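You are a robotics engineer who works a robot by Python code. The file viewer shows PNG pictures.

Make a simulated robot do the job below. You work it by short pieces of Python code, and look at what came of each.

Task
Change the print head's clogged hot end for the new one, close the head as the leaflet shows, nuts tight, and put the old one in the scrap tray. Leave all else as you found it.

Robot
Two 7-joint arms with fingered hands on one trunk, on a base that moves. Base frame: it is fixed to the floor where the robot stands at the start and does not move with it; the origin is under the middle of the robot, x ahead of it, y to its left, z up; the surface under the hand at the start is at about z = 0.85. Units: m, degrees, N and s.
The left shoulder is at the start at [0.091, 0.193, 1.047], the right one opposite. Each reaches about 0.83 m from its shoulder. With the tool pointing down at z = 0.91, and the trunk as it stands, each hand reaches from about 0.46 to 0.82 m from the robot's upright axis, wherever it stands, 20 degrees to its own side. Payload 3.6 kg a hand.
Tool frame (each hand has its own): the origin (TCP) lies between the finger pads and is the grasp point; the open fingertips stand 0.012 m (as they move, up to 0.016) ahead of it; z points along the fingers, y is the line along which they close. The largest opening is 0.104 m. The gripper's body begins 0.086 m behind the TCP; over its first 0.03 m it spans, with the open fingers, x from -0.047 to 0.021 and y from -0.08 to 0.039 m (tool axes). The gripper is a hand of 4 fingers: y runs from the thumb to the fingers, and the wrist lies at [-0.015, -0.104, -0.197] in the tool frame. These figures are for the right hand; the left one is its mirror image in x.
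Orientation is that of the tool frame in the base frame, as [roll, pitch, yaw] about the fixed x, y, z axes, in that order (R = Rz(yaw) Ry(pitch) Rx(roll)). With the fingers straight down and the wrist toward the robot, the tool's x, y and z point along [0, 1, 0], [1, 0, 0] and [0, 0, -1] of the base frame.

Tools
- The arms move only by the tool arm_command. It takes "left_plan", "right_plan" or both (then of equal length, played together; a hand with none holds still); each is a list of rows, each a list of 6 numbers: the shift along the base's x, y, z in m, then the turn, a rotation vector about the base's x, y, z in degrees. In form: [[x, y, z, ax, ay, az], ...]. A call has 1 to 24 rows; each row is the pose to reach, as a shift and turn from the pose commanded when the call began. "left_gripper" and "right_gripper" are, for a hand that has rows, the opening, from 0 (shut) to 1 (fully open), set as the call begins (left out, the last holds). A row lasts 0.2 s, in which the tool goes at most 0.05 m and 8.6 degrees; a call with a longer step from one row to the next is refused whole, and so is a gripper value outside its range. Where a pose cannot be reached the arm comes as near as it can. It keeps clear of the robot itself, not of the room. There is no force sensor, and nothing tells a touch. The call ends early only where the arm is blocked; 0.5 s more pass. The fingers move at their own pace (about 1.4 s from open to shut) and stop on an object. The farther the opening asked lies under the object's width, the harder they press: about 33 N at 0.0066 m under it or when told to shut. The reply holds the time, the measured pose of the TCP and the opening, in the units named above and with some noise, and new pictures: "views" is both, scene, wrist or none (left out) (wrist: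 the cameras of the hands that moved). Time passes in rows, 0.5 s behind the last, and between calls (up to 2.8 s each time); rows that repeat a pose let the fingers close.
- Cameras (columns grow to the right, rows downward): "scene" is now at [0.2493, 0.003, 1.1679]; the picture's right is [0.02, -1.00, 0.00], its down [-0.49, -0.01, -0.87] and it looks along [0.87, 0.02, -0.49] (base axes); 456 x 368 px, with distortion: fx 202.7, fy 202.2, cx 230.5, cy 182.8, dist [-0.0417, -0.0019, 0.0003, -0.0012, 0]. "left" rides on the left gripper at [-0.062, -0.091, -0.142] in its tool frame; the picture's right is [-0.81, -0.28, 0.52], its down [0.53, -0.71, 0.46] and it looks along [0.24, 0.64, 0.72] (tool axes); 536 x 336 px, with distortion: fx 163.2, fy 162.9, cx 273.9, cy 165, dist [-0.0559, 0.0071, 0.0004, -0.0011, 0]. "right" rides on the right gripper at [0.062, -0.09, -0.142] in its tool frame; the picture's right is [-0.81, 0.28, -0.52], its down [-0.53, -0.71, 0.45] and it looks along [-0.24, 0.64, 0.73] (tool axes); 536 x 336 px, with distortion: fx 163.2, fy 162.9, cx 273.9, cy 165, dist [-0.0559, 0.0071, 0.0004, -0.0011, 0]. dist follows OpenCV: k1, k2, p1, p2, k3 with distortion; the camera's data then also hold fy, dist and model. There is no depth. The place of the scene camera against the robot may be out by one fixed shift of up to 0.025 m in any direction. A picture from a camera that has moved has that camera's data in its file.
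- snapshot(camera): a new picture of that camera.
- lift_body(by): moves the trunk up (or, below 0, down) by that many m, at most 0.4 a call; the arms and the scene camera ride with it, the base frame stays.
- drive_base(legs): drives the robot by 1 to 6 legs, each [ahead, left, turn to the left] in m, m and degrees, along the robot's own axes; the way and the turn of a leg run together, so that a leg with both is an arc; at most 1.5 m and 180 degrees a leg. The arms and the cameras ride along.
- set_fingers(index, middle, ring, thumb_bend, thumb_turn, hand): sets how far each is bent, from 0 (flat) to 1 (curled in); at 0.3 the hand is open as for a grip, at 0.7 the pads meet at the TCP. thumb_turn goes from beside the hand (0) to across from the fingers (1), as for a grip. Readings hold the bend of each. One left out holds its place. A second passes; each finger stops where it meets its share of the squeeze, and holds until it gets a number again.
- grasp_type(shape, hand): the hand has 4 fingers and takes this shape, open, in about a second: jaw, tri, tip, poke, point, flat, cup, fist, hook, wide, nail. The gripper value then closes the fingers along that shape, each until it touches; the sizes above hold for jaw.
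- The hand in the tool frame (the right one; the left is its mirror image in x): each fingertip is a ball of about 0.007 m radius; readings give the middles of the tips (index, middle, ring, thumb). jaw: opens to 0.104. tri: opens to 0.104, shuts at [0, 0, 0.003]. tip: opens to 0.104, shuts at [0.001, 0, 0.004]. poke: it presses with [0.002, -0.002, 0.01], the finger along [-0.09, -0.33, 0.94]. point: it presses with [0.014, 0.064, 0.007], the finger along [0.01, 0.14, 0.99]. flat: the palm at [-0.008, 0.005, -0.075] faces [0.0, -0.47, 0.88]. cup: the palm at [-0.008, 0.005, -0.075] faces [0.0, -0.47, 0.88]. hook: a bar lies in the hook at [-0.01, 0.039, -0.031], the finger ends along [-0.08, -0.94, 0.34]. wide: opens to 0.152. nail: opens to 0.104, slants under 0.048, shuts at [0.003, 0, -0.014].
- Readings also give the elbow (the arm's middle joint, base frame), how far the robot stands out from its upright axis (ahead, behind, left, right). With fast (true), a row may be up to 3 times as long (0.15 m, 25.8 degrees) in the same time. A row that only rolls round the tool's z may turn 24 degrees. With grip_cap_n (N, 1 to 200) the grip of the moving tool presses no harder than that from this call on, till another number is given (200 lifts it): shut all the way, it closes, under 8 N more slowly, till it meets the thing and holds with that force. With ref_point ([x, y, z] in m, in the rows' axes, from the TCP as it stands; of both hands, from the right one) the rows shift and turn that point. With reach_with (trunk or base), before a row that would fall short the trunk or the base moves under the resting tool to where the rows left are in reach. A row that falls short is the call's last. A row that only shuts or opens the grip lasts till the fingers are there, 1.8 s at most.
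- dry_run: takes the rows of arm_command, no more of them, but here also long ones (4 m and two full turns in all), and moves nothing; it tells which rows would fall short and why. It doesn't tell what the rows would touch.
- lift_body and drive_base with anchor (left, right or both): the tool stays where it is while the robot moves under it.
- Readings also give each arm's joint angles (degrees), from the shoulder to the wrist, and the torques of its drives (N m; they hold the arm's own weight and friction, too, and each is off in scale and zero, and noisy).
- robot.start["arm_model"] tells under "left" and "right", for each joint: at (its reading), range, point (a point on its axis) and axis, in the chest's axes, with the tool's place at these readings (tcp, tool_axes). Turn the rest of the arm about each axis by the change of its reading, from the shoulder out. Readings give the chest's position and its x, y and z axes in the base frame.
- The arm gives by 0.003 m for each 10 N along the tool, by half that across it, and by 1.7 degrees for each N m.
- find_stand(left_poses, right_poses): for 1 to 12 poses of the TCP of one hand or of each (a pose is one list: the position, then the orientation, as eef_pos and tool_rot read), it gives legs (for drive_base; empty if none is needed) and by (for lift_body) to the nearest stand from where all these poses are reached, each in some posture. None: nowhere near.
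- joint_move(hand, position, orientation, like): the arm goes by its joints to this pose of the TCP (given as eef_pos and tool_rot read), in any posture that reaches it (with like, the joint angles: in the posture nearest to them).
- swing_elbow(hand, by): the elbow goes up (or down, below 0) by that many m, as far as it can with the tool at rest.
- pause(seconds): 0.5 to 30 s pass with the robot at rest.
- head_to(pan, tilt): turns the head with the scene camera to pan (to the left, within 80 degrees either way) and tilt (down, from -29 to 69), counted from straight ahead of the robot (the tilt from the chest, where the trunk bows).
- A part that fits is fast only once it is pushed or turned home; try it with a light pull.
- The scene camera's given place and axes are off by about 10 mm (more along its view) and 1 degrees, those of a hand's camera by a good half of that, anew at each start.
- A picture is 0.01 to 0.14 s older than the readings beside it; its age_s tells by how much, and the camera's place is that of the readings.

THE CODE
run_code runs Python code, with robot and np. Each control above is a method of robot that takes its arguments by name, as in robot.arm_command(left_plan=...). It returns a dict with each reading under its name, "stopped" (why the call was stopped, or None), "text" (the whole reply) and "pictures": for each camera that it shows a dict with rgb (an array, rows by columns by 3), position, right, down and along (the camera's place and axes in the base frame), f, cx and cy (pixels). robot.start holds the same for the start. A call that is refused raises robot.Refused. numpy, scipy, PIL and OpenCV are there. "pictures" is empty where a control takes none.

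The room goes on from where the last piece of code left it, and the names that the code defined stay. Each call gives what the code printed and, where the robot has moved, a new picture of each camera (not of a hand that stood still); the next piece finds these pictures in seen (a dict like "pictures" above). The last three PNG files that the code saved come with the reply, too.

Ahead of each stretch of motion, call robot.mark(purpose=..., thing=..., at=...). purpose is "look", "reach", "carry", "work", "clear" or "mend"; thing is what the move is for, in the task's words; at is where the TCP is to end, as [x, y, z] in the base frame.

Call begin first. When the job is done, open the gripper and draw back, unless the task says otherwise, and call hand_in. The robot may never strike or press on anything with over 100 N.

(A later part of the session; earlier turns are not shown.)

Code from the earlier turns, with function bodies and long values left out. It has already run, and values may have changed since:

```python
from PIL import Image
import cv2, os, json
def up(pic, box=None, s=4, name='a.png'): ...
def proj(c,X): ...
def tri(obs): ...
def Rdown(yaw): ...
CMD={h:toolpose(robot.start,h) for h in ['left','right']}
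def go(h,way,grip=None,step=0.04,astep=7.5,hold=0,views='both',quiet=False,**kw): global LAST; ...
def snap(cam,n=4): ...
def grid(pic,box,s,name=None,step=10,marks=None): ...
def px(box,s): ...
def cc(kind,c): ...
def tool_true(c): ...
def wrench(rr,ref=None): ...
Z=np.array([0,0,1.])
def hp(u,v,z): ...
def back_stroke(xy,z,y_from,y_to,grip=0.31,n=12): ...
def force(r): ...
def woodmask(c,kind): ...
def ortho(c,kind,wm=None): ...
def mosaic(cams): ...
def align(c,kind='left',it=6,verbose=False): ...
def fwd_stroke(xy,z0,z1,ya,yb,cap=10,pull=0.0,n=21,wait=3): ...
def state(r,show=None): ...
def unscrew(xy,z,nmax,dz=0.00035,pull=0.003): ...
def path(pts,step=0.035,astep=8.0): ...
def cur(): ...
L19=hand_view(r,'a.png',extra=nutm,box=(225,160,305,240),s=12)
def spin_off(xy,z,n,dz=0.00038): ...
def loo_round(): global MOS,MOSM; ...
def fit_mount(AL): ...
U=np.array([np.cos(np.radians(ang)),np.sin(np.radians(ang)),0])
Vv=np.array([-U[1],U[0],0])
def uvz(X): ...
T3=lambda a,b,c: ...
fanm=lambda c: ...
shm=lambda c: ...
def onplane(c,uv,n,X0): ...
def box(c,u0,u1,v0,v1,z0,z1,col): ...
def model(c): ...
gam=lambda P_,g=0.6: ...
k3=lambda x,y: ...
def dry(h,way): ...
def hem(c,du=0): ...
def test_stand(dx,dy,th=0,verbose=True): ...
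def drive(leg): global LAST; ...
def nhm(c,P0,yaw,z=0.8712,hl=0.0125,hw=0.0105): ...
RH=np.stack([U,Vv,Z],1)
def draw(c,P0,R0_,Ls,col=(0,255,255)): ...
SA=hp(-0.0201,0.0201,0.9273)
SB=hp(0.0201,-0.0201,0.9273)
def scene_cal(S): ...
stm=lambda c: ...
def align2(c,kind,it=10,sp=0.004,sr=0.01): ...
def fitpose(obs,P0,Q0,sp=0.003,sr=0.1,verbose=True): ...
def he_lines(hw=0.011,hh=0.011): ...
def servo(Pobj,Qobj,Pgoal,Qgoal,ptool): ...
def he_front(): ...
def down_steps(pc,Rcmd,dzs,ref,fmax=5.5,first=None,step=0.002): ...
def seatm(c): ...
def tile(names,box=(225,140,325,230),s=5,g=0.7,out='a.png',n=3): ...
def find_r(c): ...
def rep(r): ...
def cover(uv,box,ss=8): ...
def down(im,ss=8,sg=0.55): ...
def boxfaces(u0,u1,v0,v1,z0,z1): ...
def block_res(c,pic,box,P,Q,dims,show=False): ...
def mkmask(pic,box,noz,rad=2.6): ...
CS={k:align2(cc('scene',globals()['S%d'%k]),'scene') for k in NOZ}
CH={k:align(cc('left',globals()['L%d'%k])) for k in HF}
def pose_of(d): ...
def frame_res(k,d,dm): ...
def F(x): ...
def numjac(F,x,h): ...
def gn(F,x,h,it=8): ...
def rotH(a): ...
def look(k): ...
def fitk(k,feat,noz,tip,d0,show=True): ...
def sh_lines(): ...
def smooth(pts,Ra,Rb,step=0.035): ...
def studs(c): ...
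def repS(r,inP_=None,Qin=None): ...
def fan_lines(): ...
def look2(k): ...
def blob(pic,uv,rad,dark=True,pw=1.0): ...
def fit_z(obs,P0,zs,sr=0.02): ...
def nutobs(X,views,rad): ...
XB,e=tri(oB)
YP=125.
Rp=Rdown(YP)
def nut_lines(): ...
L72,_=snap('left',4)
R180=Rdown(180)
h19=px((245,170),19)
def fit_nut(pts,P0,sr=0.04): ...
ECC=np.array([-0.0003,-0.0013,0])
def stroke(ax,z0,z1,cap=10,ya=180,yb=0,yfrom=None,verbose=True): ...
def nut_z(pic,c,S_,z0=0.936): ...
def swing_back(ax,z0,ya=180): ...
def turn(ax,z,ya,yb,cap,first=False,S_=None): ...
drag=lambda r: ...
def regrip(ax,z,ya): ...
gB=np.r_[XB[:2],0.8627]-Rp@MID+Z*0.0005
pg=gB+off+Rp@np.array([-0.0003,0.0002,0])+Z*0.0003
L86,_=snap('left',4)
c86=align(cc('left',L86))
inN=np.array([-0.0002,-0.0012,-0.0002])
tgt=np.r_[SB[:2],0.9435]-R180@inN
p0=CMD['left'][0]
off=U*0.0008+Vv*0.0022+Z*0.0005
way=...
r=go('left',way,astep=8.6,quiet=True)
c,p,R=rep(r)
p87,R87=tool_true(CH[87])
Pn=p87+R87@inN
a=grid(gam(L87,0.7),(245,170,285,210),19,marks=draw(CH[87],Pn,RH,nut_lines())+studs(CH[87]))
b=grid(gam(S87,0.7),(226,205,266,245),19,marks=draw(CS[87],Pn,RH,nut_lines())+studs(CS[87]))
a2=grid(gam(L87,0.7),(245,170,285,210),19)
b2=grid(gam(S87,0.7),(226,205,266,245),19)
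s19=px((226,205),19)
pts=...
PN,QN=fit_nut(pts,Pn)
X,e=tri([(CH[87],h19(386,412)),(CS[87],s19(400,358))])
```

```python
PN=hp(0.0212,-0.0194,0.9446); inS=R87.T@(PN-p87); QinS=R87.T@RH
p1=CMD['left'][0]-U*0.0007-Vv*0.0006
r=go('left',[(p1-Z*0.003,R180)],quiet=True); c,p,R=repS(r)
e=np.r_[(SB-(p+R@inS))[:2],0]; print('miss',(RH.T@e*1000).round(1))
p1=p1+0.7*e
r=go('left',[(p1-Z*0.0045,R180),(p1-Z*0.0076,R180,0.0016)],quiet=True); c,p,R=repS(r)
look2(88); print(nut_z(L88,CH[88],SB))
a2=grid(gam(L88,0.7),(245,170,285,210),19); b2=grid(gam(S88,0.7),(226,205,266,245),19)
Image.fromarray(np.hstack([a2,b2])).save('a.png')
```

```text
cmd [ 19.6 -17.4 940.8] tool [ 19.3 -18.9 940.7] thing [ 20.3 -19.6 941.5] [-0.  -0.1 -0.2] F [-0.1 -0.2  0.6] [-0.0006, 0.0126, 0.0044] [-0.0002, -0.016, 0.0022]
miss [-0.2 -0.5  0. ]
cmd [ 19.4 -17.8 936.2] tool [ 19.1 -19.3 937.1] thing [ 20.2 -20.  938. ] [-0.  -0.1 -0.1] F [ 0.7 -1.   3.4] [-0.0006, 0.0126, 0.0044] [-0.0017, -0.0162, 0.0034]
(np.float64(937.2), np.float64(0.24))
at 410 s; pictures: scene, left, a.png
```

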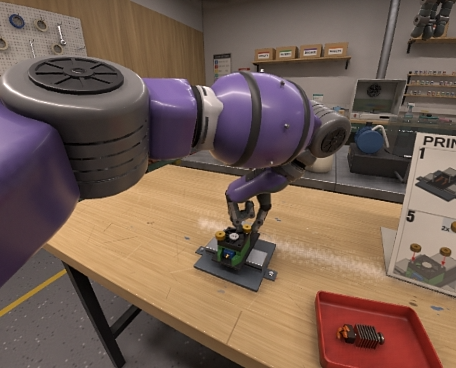

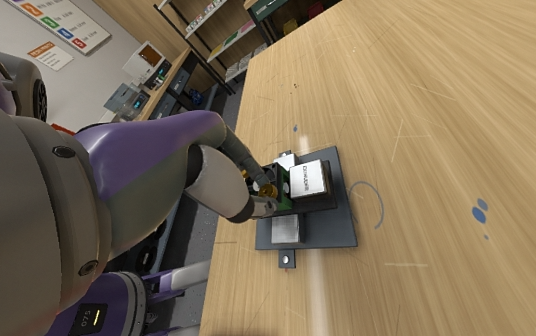

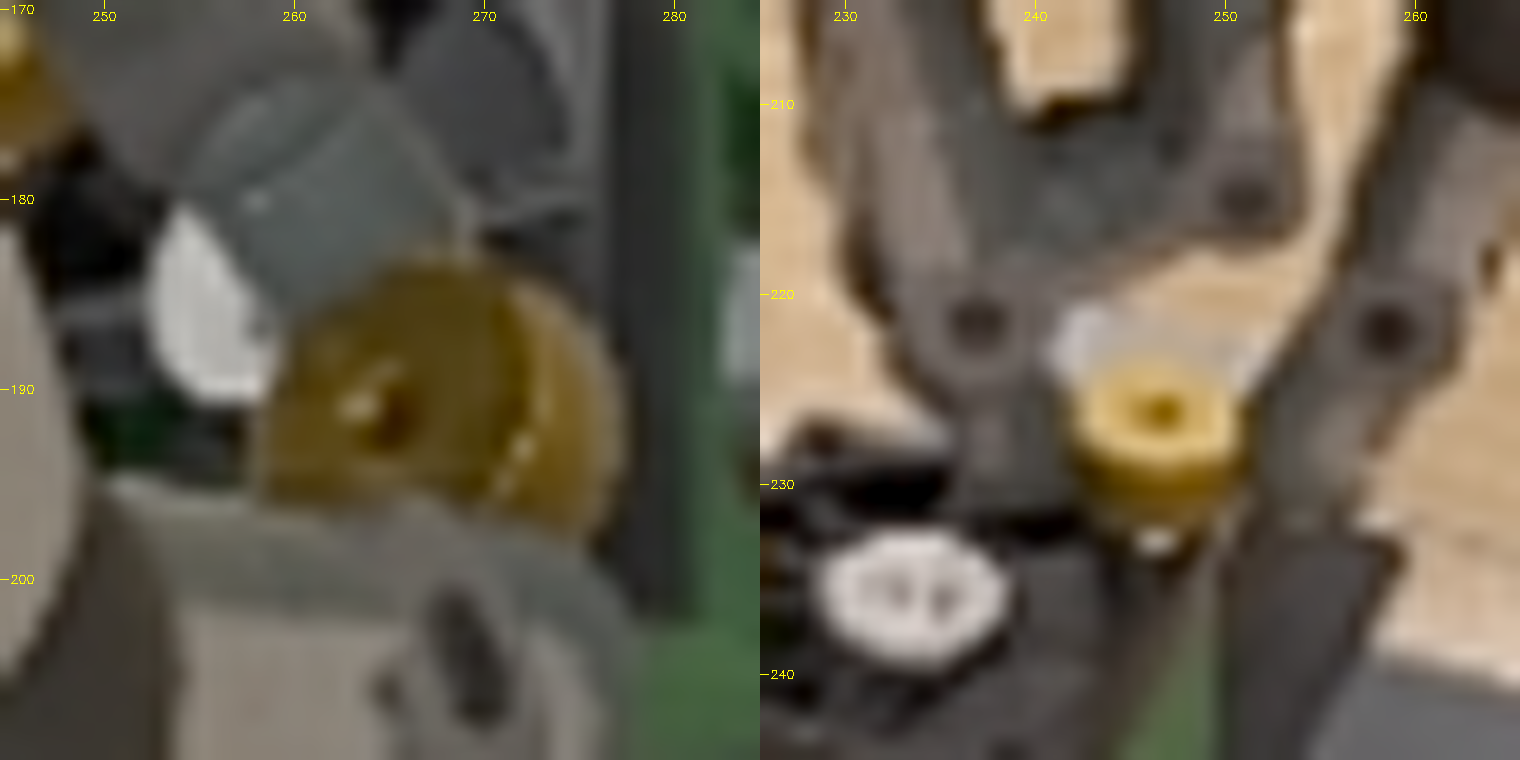

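```python
p0=CMD['left'][0]
robot.mark(purpose='work',thing='second brass nut',at=[float(t) for t in p0])
ecc=inS*[1,1,0]; axB=p0+R180@ecc; print('cmd axis',uvz(axB))
ys=np.linspace(180,0,22)[1:]
way=[(axB-Rdown(y)@ecc+(U*0.0008-Z*0.0004)*(180-y)/180,Rdown(y)) for y in ys]
r=go('left',way,astep=8.6,quiet=True); c,p,R=repS(r); print(nut_z(r['pictures']['left'],c,SB))
p0,R0c=CMD['left']
r=go('left',[(p0+Z*0.003,R0c)],quiet=True); c,p,R=repS(r); print(nut_z(r['pictures']['left'],c,SB))
look2(89)
a2=grid(gam(L89,0.7),(245,170,285,210),19); b2=grid(gam(S89,0.7),(226,205,266,245),19)
Image.fromarray(np.hstack([a2,b2])).save('a.png')
```

```text
cmd axis [ 20.5 -18.5 936.2]
cmd [ 22.4 -19.2 935.8] tool [ 20.  -20.6 936.3] thing [ 19.  -19.9 937.1] [  0.4   0.5 179.8] F [0.3 0.5 2.1] [-0.0002, 0.0135, 0.0042] [0.0, -0.015, 0.0028]
(np.float64(937.7), np.float64(0.17))
cmd [ 22.4 -19.2 938.8] tool [ 20.2 -20.5 937.4] thing [ 19.2 -19.8 938.2] [  0.7   0.3 179.8] F [ 1.  -0.7 -3. ] [-0.0002, 0.0135, 0.0042] [0.0, -0.015, 0.0028]
(np.float64(937.5), np.float64(0.11))
at 415 s; pictures: scene, left, a.png
```

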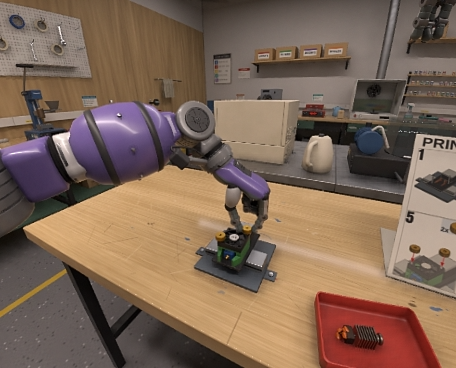

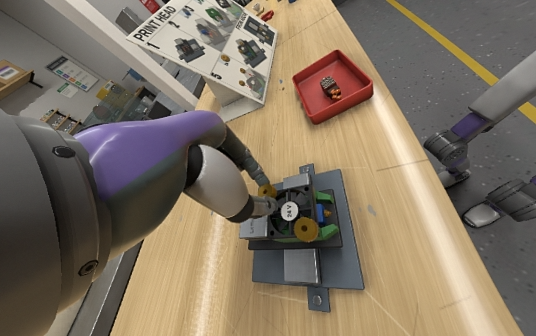

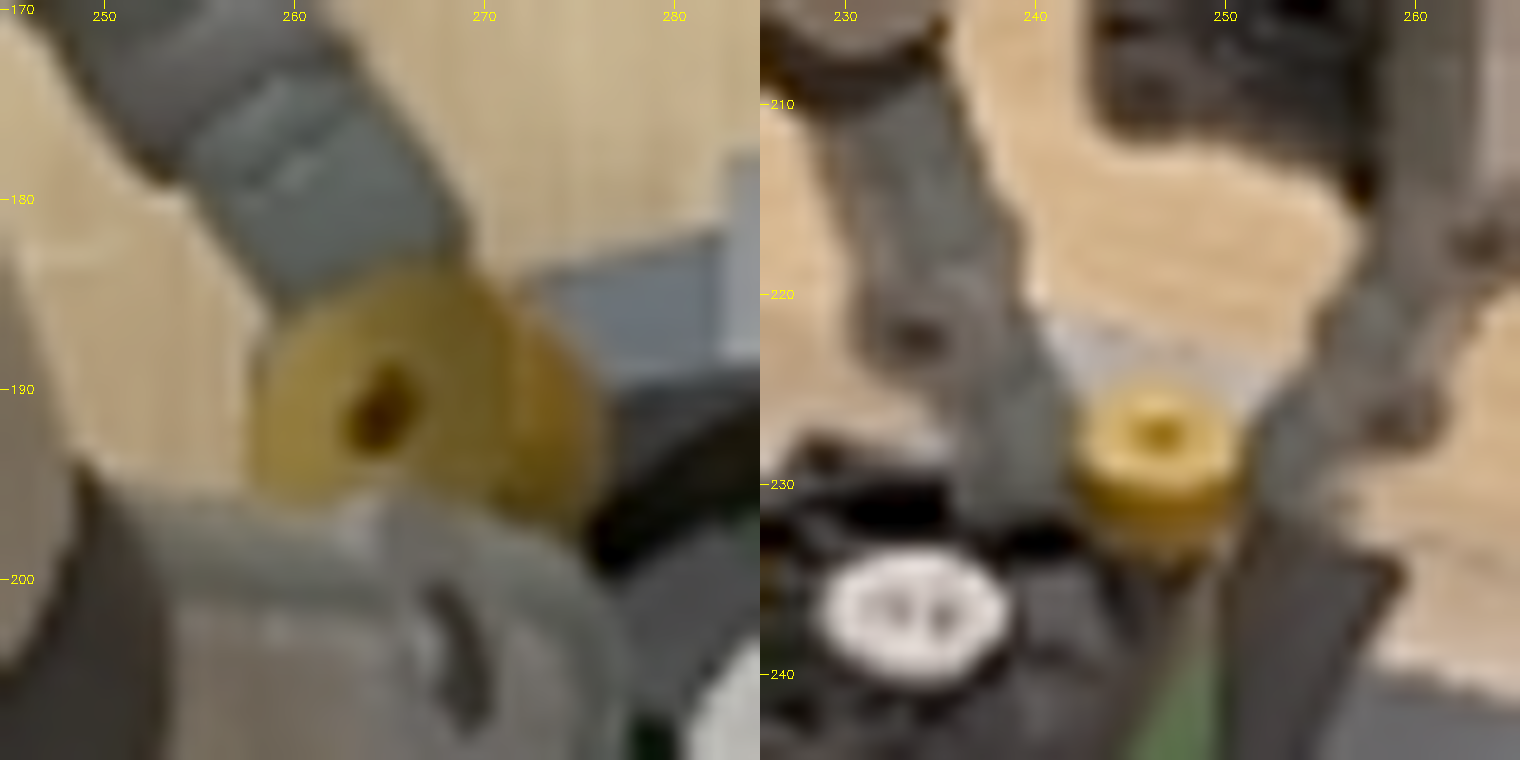

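```python
AXB=hp(0.0214,-0.0187,0); zc=0.9375
for k in range(2,6):
    r1,r2=stroke(AXB,zc,zc-0.0004); zc-=0.0004
    pic=r2['pictures']['left']; print(k,nut_z(pic,align(cc('left',pic)),SB))
    if abs(r2['left_fingertips'][3][0])>0.003 or r2['stopped'] or r1['stopped'] or np.abs(wrench(r1)[:3]).max()>3: break
look2(90)
a2=grid(gam(L90,0.7),(245,170,285,210),19); b2=grid(gam(S90,0.7),(226,205,266,245),19)
Image.fromarray(np.hstack([a2,b2])).save('a.png')
```

```text
open: tool [ 20.  -18.9 937. ] cmd [ 20.7 -17.6 937.5] F [ 0.1 -0.2  0.8]
turned: tool [ 20.8 -21.3 936.9] cmd [ 22.1 -19.8 937.1] yaw -0.0 F [-0.3  0.5  0.3] Mz -0.01 [-0.0009, 0.013, 0.0041] [-0.0005, -0.0157, 0.0028] 0.0136
2 (np.float64(936.9), np.float64(0.11))
  open: tool [ 20.4 -19.8 937.3] cmd [ 20.7 -17.6 937.1] F [ 0.3 -0.4  0.9]
turned: tool [ 20.1 -21.4 937.3] cmd [ 22.1 -19.8 936.7] yaw -0.1 F [-0.5  4.3  0.4] Mz 0.03 [-0.0015, 0.013, 0.0039] [-0.0003, -0.0165, 0.0034] 0.0147
3 (np.float64(937.0), np.float64(0.02))
  open: tool [ 19.7 -19.  936.5] cmd [ 20.7 -17.6 936.7] F [-0.1 -0.1  0.6]
turned: tool [ 21.  -20.9 936.5] cmd [ 22.1 -19.8 936.3] yaw -0.0 F [-0.6  2.  -0.6] Mz -0.1 [-0.0012, 0.0131, 0.0034] [-0.001, -0.0156, 0.0028] 0.0141
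4 (np.float64(936.3), np.float64(0.07))
  open: tool [ 20.  -20.2 936.5] cmd [ 20.7 -17.6 936.3] F [-0.4 -0.1  0.1]
turned: tool [ 20.2 -21.  935.9] cmd [ 22.1 -19.8 935.9] yaw -0.2 F [ 0.5  1.9 -0.1] Mz -0.06 [-0.0011, 0.0131, 0.0043] [-0.0004, -0.016, 0.0028] 0.0138
5 (np.float64(936.3), np.float64(0.18))
at 457 s; pictures: scene, a.png
```

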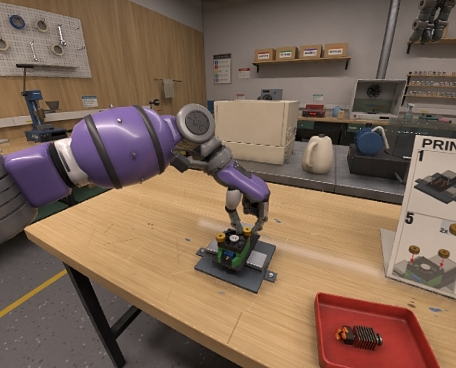

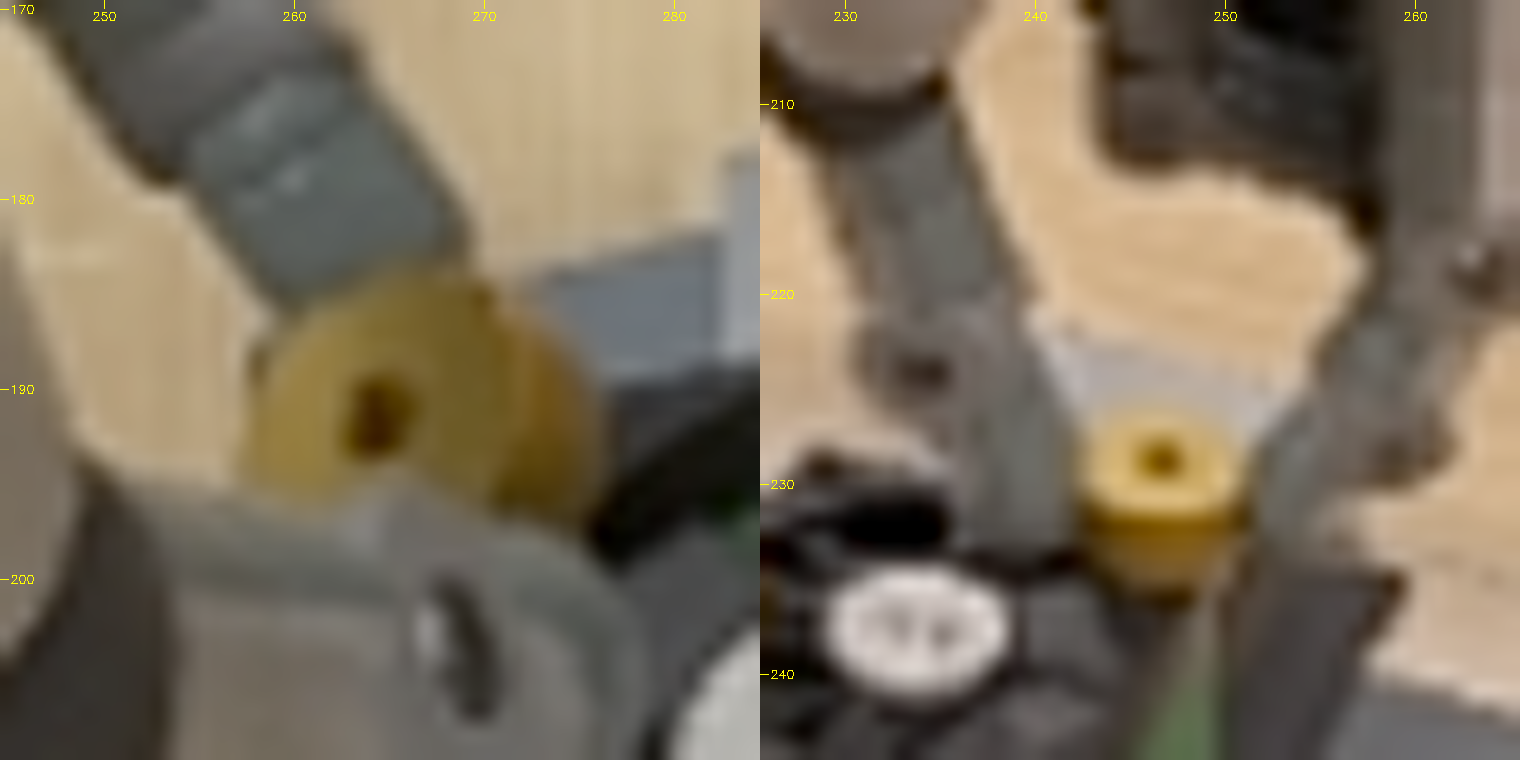

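```python
AXB=hp(0.0213,-0.0184,0)
for k,cap in [(6,12),(7,12),(8,16)]:
    r1,r2=stroke(AXB,0.9360,0.9357,cap=cap)
    pic=r2['pictures']['left']; print(k,nut_z(pic,align(cc('left',pic)),SB))
    if drag(r2)>0.003 or r2['stopped'] or r1['stopped'] or np.abs(wrench(r1)[:3]).max()>3: break
look2(91); print(nut_z(L91,CH[91],SB))
a2=grid(gam(L91,0.7),(245,170,285,210),19); b2=grid(gam(S91,0.7),(226,205,266,245),19)
Image.fromarray(np.hstack([a2,b2])).save('a.png')
```

```text
open: tool [ 19.2 -18.7 936.1] cmd [ 20.6 -17.3 936. ] F [-0.2 -0.2  1.1]
turned: tool [ 20.3 -20.8 935.5] cmd [ 22.  -19.5 935.7] yaw -0.0 F [0.5 1.1 0.6] Mz -0.03 [-0.0005, 0.0132, 0.0039] [-0.0012, -0.0159, 0.0024] 0.0138
6 (np.float64(935.9), np.float64(0.16))
  open: tool [ 19.6 -19.  935.3] cmd [ 20.6 -17.3 936. ] F [-0.1 -0.1  0.5]
turned: tool [ 20.6 -21.3 935.1] cmd [ 22.  -19.5 935.7] yaw -0.1 F [ 0.4  0.9 -0.2] Mz -0.01 [-0.0009, 0.0123, 0.0042] [-0.0006, -0.015, 0.0033] 0.0127
7 (np.float64(935.6), np.float64(0.08))
  open: tool [ 19.4 -18.6 935.6] cmd [ 20.6 -17.3 936. ] F [-0.6 -0.1  0.6]
turned: tool [ 20.9 -21.2 935.4] cmd [ 22.  -19.5 935.7] yaw 0.0 F [ 1.  -0.1 -0.1] Mz 0.0 [0.0004, 0.0107, 0.0055] [-0.0016, -0.0156, 0.0028] 0.0106
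8 (np.float64(935.2), np.float64(0.17))
(np.float64(935.2), np.float64(0.18))
at 488 s; pictures: scene, left, a.png
```

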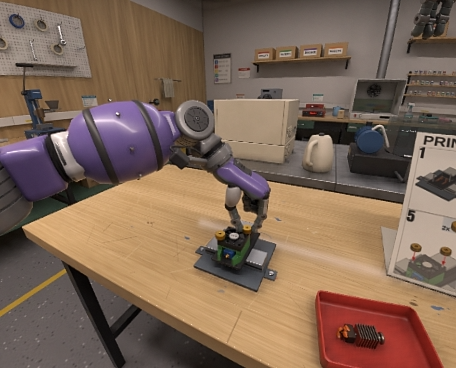

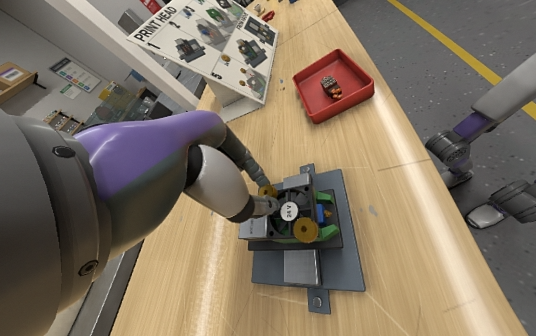

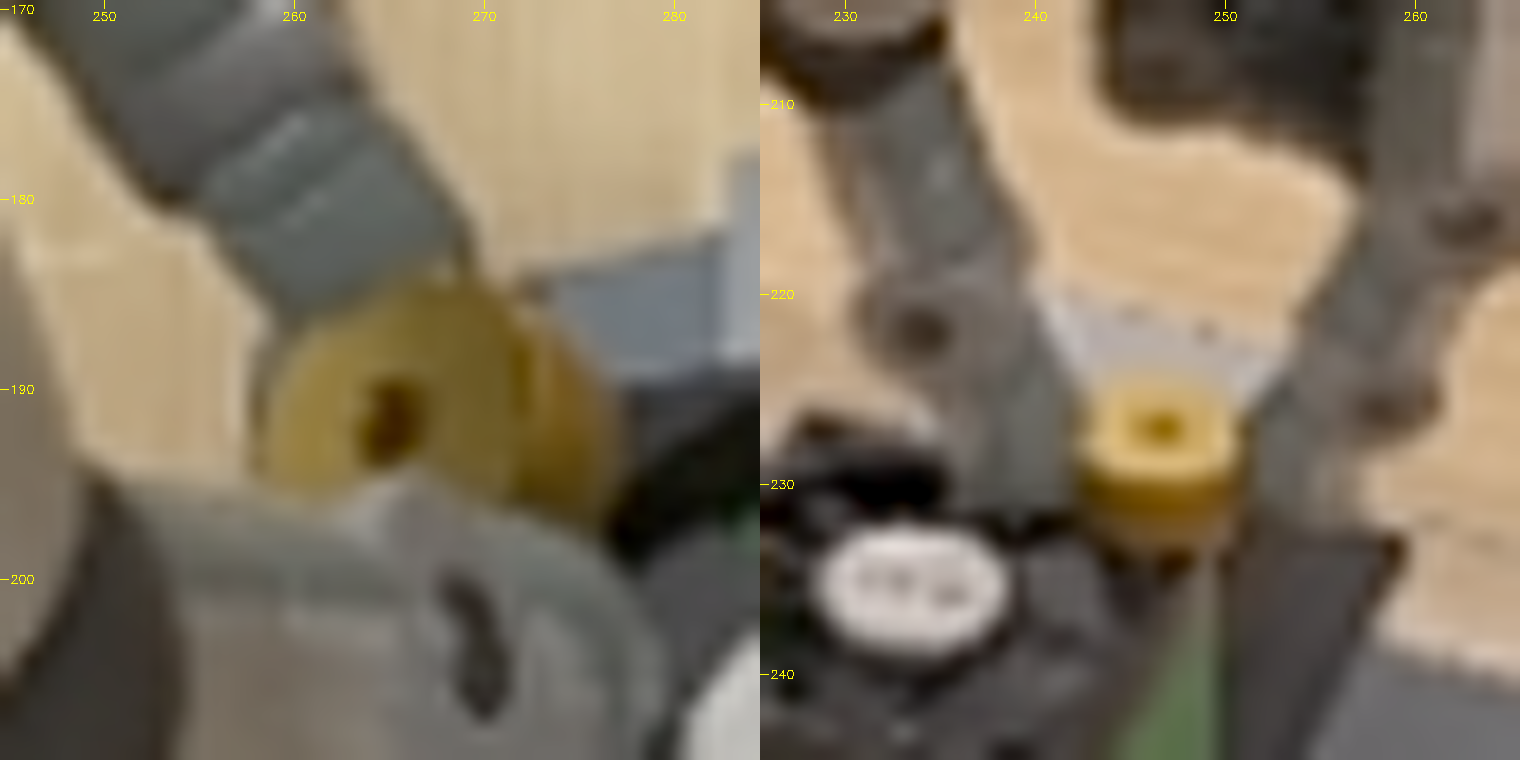

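```python
refw=swing_back(AXB,0.9359)
first=True
for ya,yb in [(180,135),(135,100),(100,65),(65,30)]:
    r=turn(AXB,0.9357,ya,yb,26,first,SB); first=False
    if drag(r)>0.004 or np.abs(wrench(r)[:2]).max()>7: break
look2(92)
a2=grid(gam(L92,0.7),(245,170,285,210),19); b2=grid(gam(S92,0.7),(226,205,266,245),19)
Image.fromarray(np.hstack([a2,b2])).save('a.png')
```

```text
open: tool [ 20.1 -18.2 936. ] cmd [ 20.6 -17.3 935.9] F [-0.4 -0.4  1.9]
turned: tool [ 20.1 -19.1 935.1] cmd [ 21.6 -17.1 935.7] yaw 135.1 Ftool [0.8 0.3 0.6] Mz 0.03 [-0.0013, 0.0135, 0.004] [-0.0021, -0.0148, 0.0036] nut 936.4
turned: tool [ 20.9 -19.7 935.1] cmd [ 22.3 -17.5 935.7] yaw 100.3 Ftool [ 1.2 -0.6  0.2] Mz 0.16 [-0.0013, 0.0135, 0.004] [-0.0021, -0.0148, 0.0036] nut 935.9
turned: tool [ 20.9 -22.8 935.2] cmd [ 22.6 -18.2 935.7] yaw 65.1 Ftool [-3.6 -1.5  2.4] Mz 0.18 [-0.0013, 0.0114, 0.0026] [-0.0021, -0.0148, 0.0036] nut 935.3
turned: tool [ 18.1 -25.6 935. ] cmd [ 22.5 -19.  935.7] yaw 29.7 Ftool [-10.8  -0.7   1.8] Mz 0.03 [-0.001, 0.0103, 0.0031] [-0.0024, -0.0146, 0.0029] nut 934.0
at 499 s; pictures: scene, left, a.png
```

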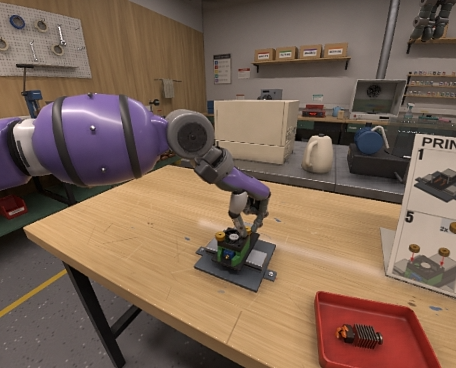

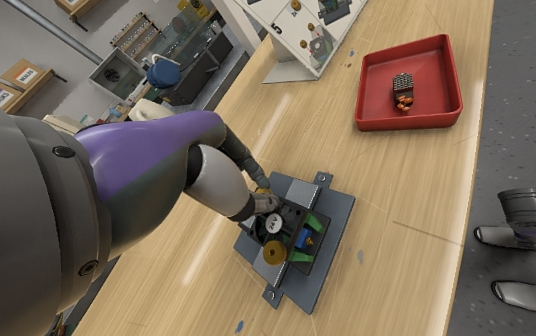

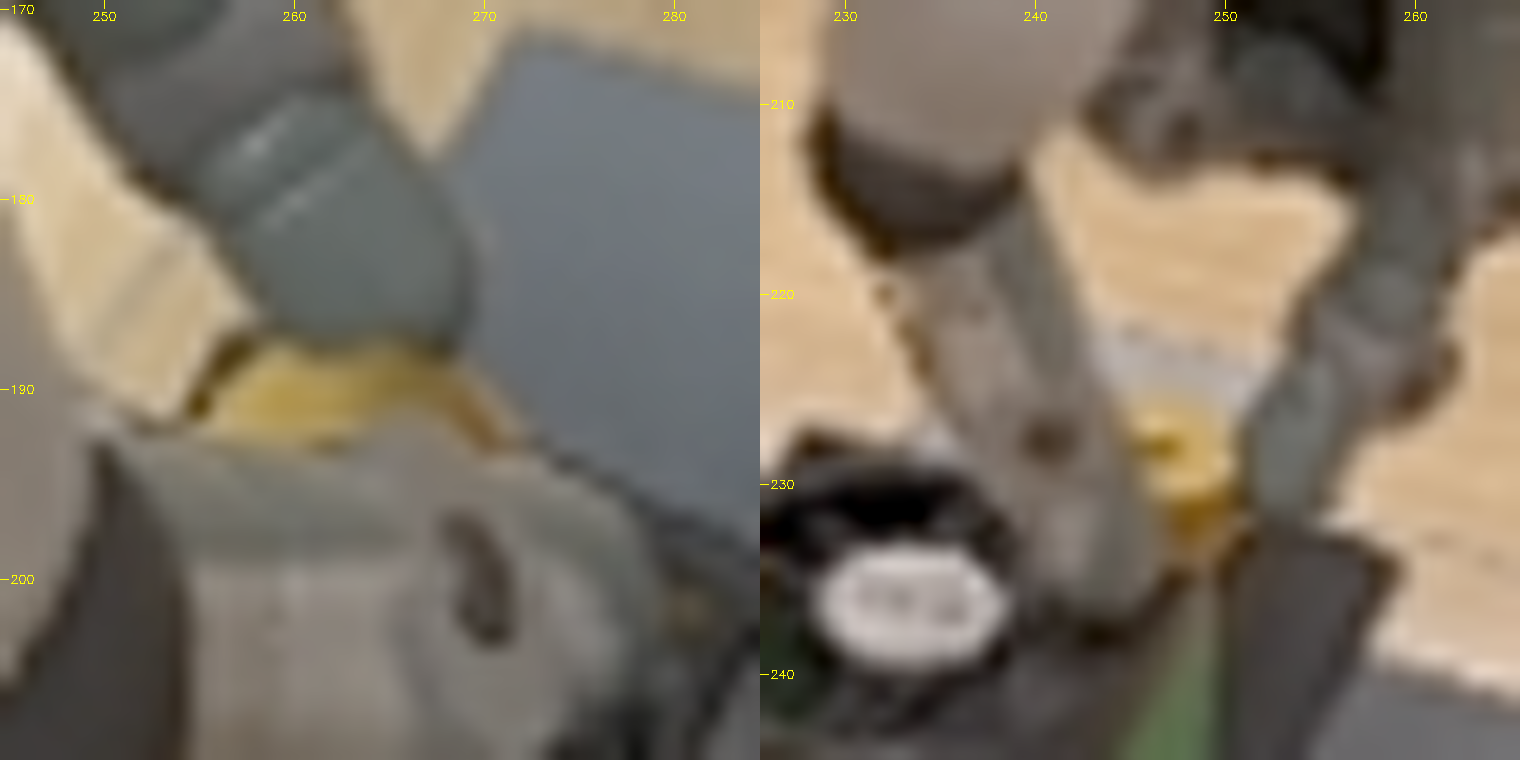

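```python
r,c,p,R=regrip(hp(0.0213,-0.0184,0),0.9358,90); refw=r
e=R.T@(np.r_[SB[:2],p[2]]-p)*1000
print('stud in tool',e.round(1),uvz(p),nut_z(r['pictures']['left'],c,SB),(RH.T@wrench(r)[:3]).round(1))
look2(93); print(nut_z(L93,CH[93],SB))
a2=grid(gam(L93,0.7),(245,170,285,210),19); b2=grid(gam(L19,0.7),(245,170,285,210),19)
c19a=align(cc('left',L19)); print('start',nut_z(L19,c19a,SB),uvz(tool_true(c19a)[0]))
Image.fromarray(np.hstack([a2,b2])).save('a.png')
```

```text
stud in tool [ 0.8 -1.5 -0. ] [ 21.7 -20.3 935.6] (np.float64(934.6), np.float64(0.21)) [ 0.4 -0.  -0.7]
(np.float64(934.5), np.float64(0.22))
start (np.float64(934.9), np.float64(0.16)) [ 20.4 -20.2 933.8]
at 501 s; pictures: scene, left, a.png
```

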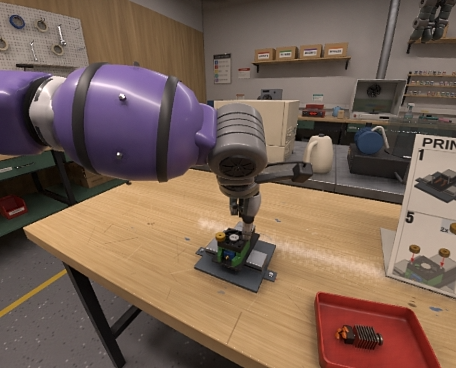

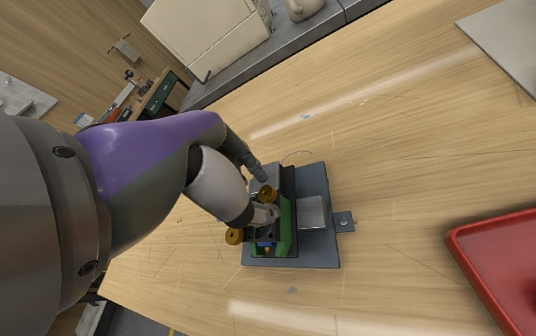

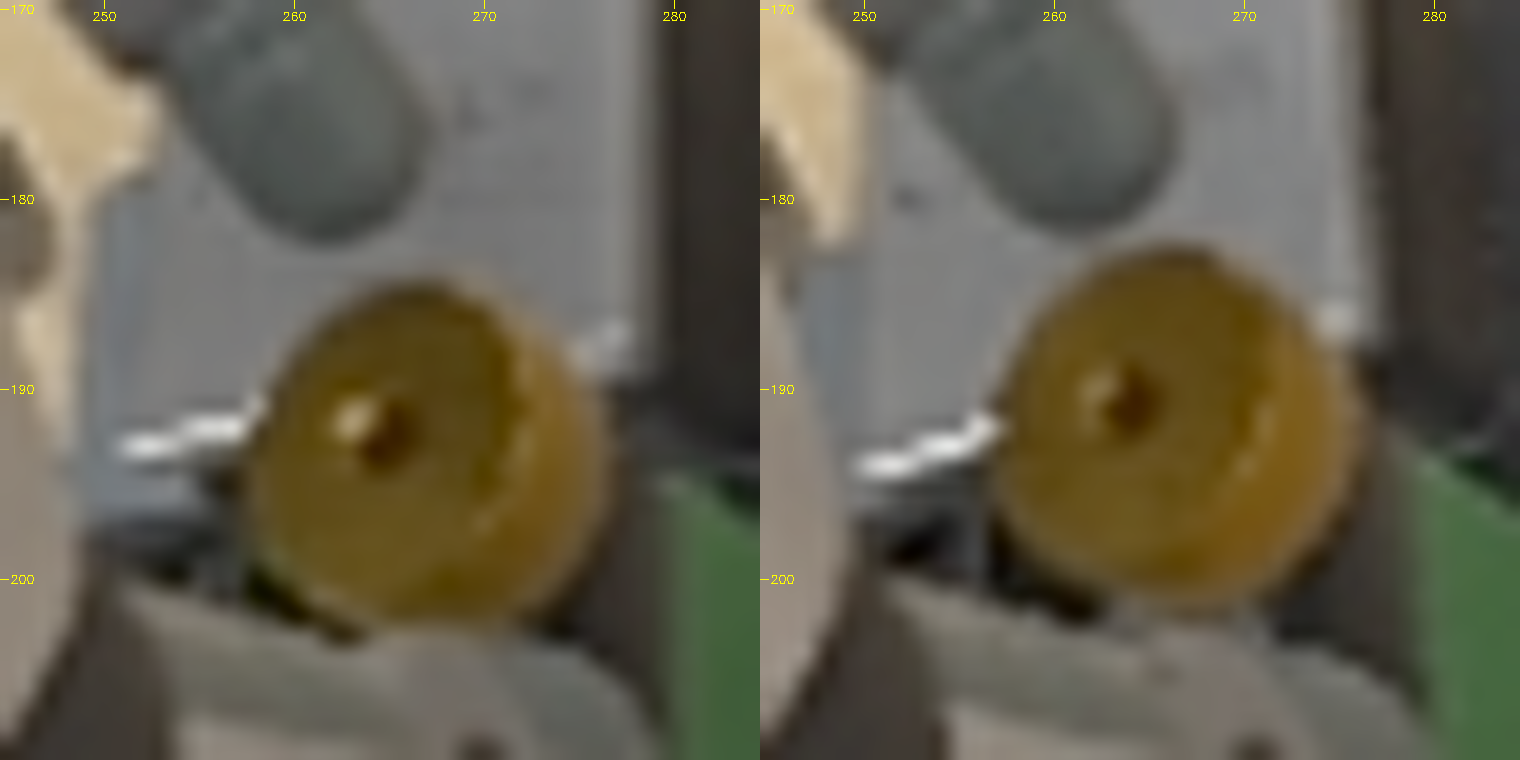

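```python
AXB2=hp(0.0209,-0.0175,0)
ps=np.r_[AXB2[:2],0.9357]-Rdown(90)@ECC
ys=np.linspace(90,55,6)[1:]
way=[(ps,Rdown(90))]*3+[(np.r_[AXB2[:2],0.9357]-Rdown(y)@ECC,Rdown(y)) for y in ys]
r=go('left',way,astep=8.6,quiet=True,grip=0.0,grip_cap_n=28); c,p,R=rep(r)
print(wrench(r).round(2),wrench(r,refw).round(2),r['left_fingertips'][0],r['left_fingertips'][3],(R.T@(np.r_[SB[:2],p[2]]-p)*1000).round(1))
look2(94)
a2=grid(gam(L94,0.7),(245,170,285,210),19); b2=grid(gam(S94,0.7),(226,205,266,245),19)
Image.fromarray(np.hstack([a2,b2])).save('a.png')
```

```text
cmd [ 22.2 -17.5 935.7] tool [ 21.9 -17.5 934.7] idx [ 33.7 -21.5 931. ] th [  6.1 -19.7 933.1] mid [ 19.9 -20.6 932. ] F [-0.   6.3 -0.3] w 0.0117
[ 2.15  5.89 -0.31  0.    0.01  0.13] [1.83 6.17 0.26 0.02 0.01 0.16] [-0.0009, 0.0124, 0.0038] [-0.0061, -0.0148, 0.0016] [-2.9 -1.1 -0. ]
at 504 s; pictures: scene, left, a.png
```

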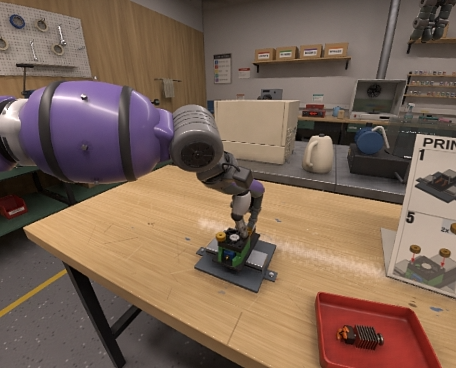

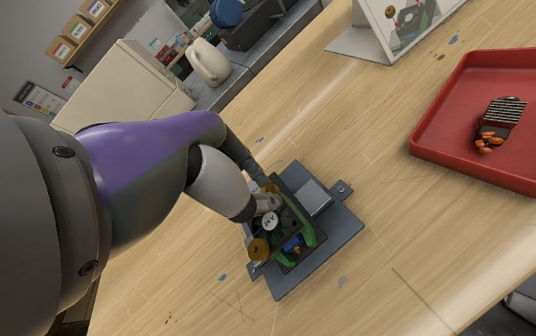

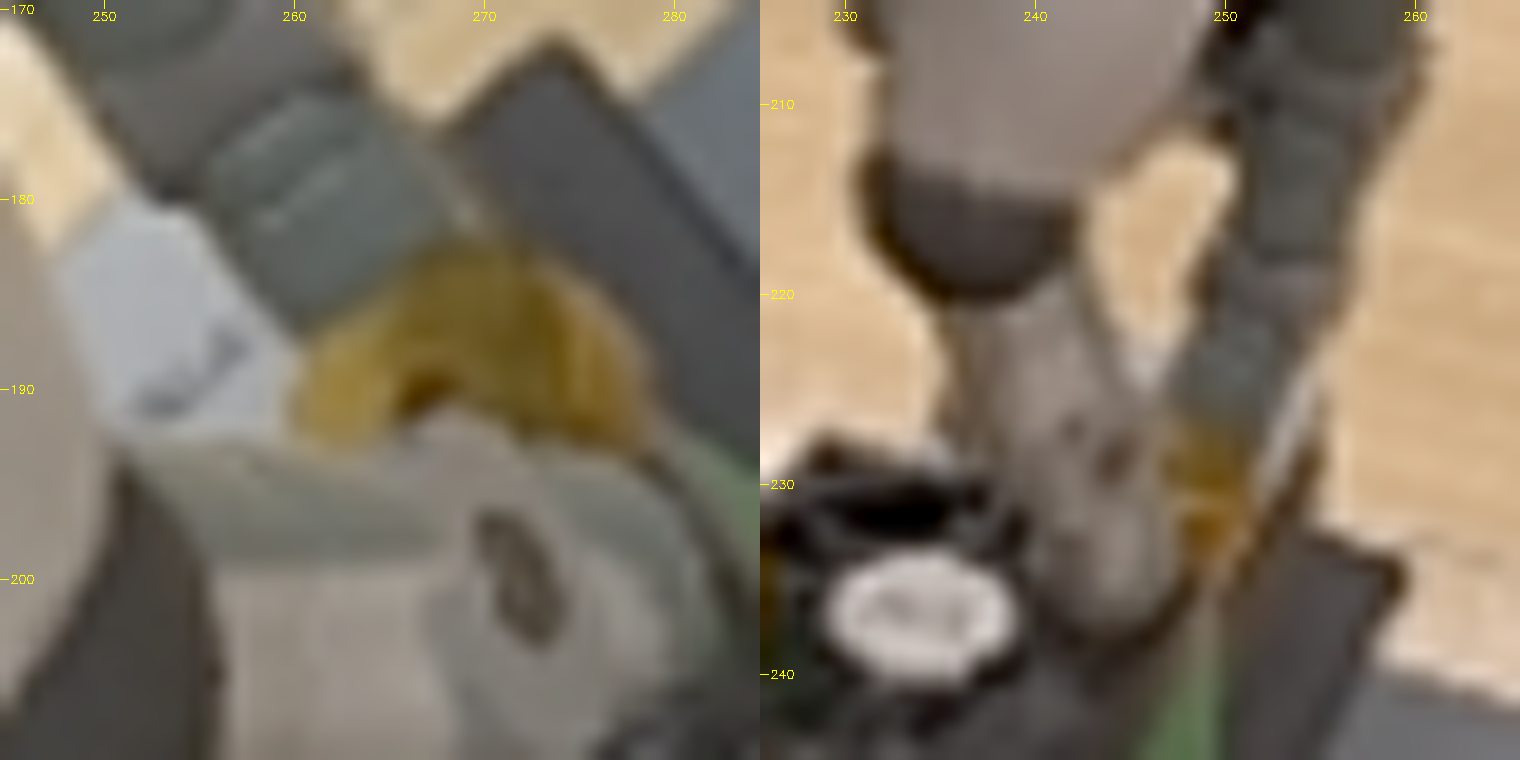

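```python
p0,Rc1=CMD['left']
pend=hp(-0.005,0.03,1.0)
robot.mark(purpose='clear',thing='second brass nut',at=[float(t) for t in pend])
way=[(p0,Rc1),(p0+Z*0.0005,Rc1),(p0+Z*0.005,Rc1),(p0+Z*0.024,Rdown(58))]+path([(p0+Z*0.024,58),(hp(0.012,-0.005,0.985),68),(pend,80)])
r=go('left',way,grip=0.36,astep=8.6,quiet=True); c,p,R=rep(r)
look2(95)
for S_ in (SA,SB): print(nut_z(L95,CH[95],S_))
q=proj(CH[95],hp(0,0,0.92)[None]).ravel().astype(int)
grid(gam(L95,0.7),(q[0]-45,q[1]-40,q[0]+45,q[1]+40),11,'a.png')
grid(gam(S95,0.7),(195,205,280,290),11,'b.png')
print(robot.start['left_eef_pos'],robot.start['left_tool_rot'],robot.start['right_eef_pos'],r['right_eef_pos'])
```

```text
cmd [  -5.   30. 1000.] tool [  -7.6   28.  1001.2] idx [ 18.   32.4 997.2] th [-33.3  23.9 998.5] mid [ -7.6  28.2 997.9] F [ 0.  -0.1 -0.7] w 0.0395
(np.float64(934.6), np.float64(0.19))
(np.float64(935.2), np.float64(0.15))
[0.4654, 0.2622, 1.0586] [-179.9, -0.1, 89.9] [0.5293, -0.1455, 1.1066] [0.5314, -0.2342, 1.2764]
at 506 s; pictures: scene, left, a.png, b.png
```

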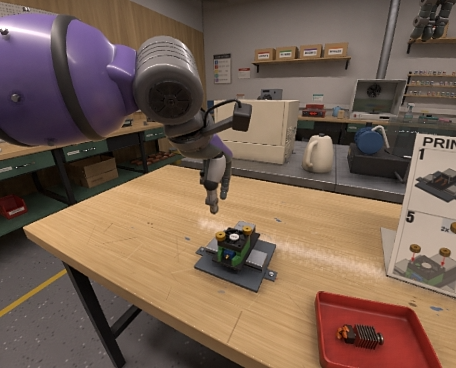

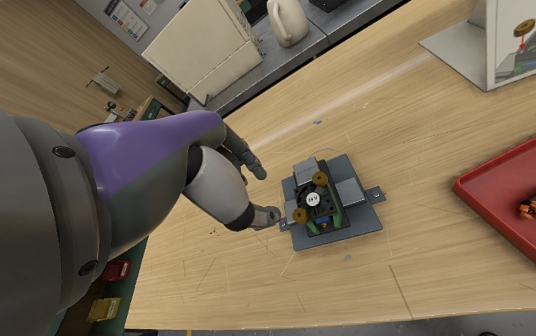

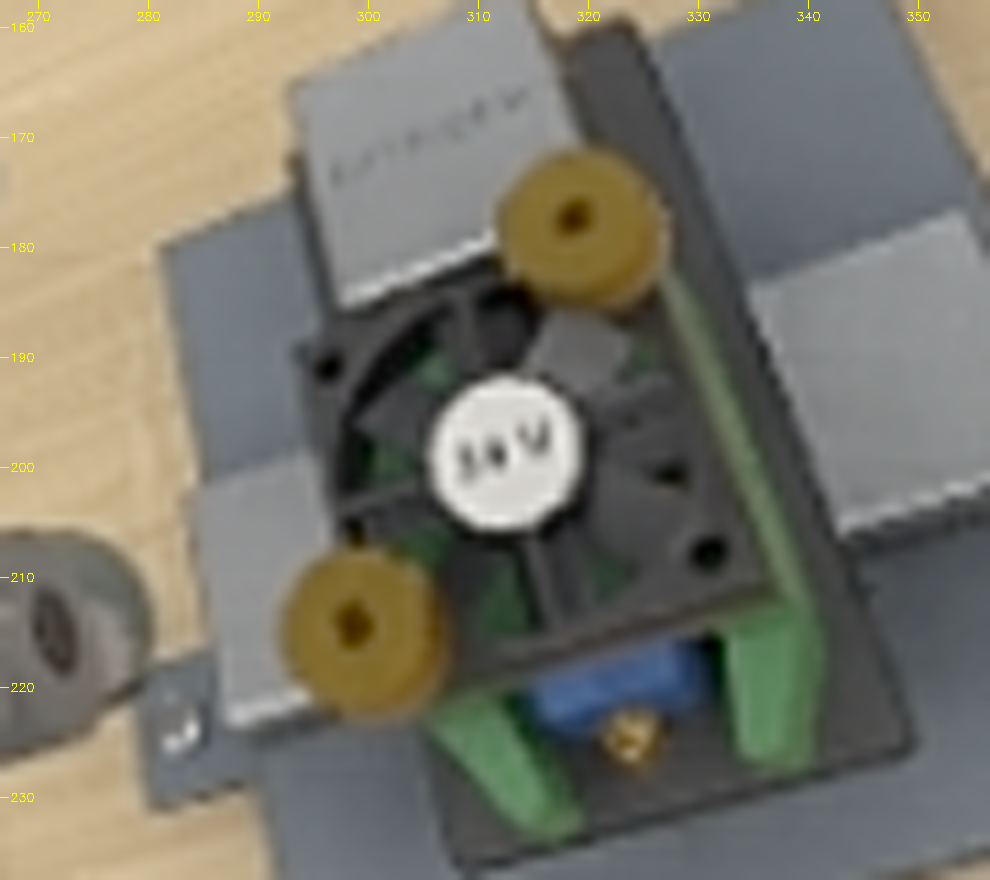

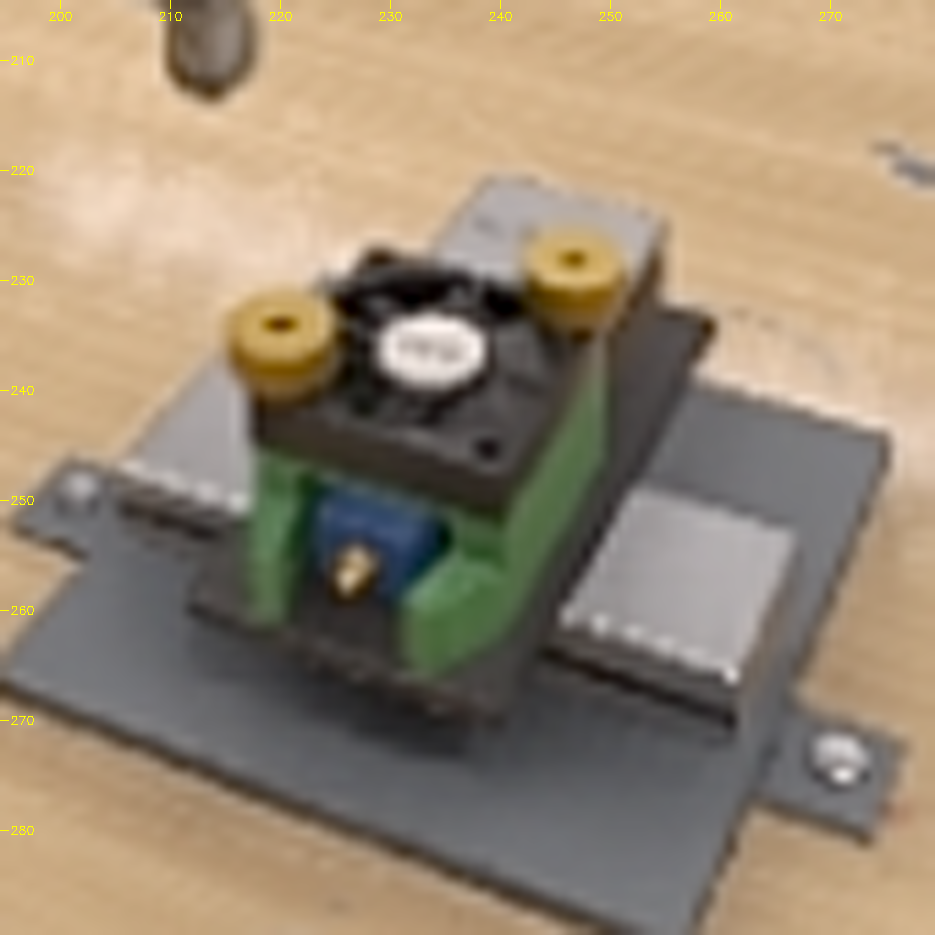

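```python
pend=np.array([0.48,0.23,1.06])
robot.mark(purpose='clear',thing='print head',at=[float(t) for t in pend])
r=go('left',path([(CMD['left'][0],80),(np.array([0.53,0.13,1.035]),85),(pend,90)]),grip=1.0,astep=8.6,quiet=True); print(r['stopped'],r['left_eef_pos'],r['left_grip_width'],r['right_grip_width'])
SF,_=snap('scene',4)
a=cv2.resize(np.asarray(robot.start['pictures']['scene']['rgb']),None,fx=2,fy=2,interpolation=cv2.INTER_CUBIC); b=cv2.resize(SF['rgb'],None,fx=2,fy=2,interpolation=cv2.INTER_CUBIC)
Image.fromarray(np.hstack([a,b])).save('a.png')
up(L75,(130,0,330,125),7,'b.png')
up(L94,(395,35,536,205),6,'c.png')
```

```text
None [0.481, 0.2297, 1.0599] 0.0967 0.1036
at 508 s; pictures: scene, left, a.png, b.png, c.png
```

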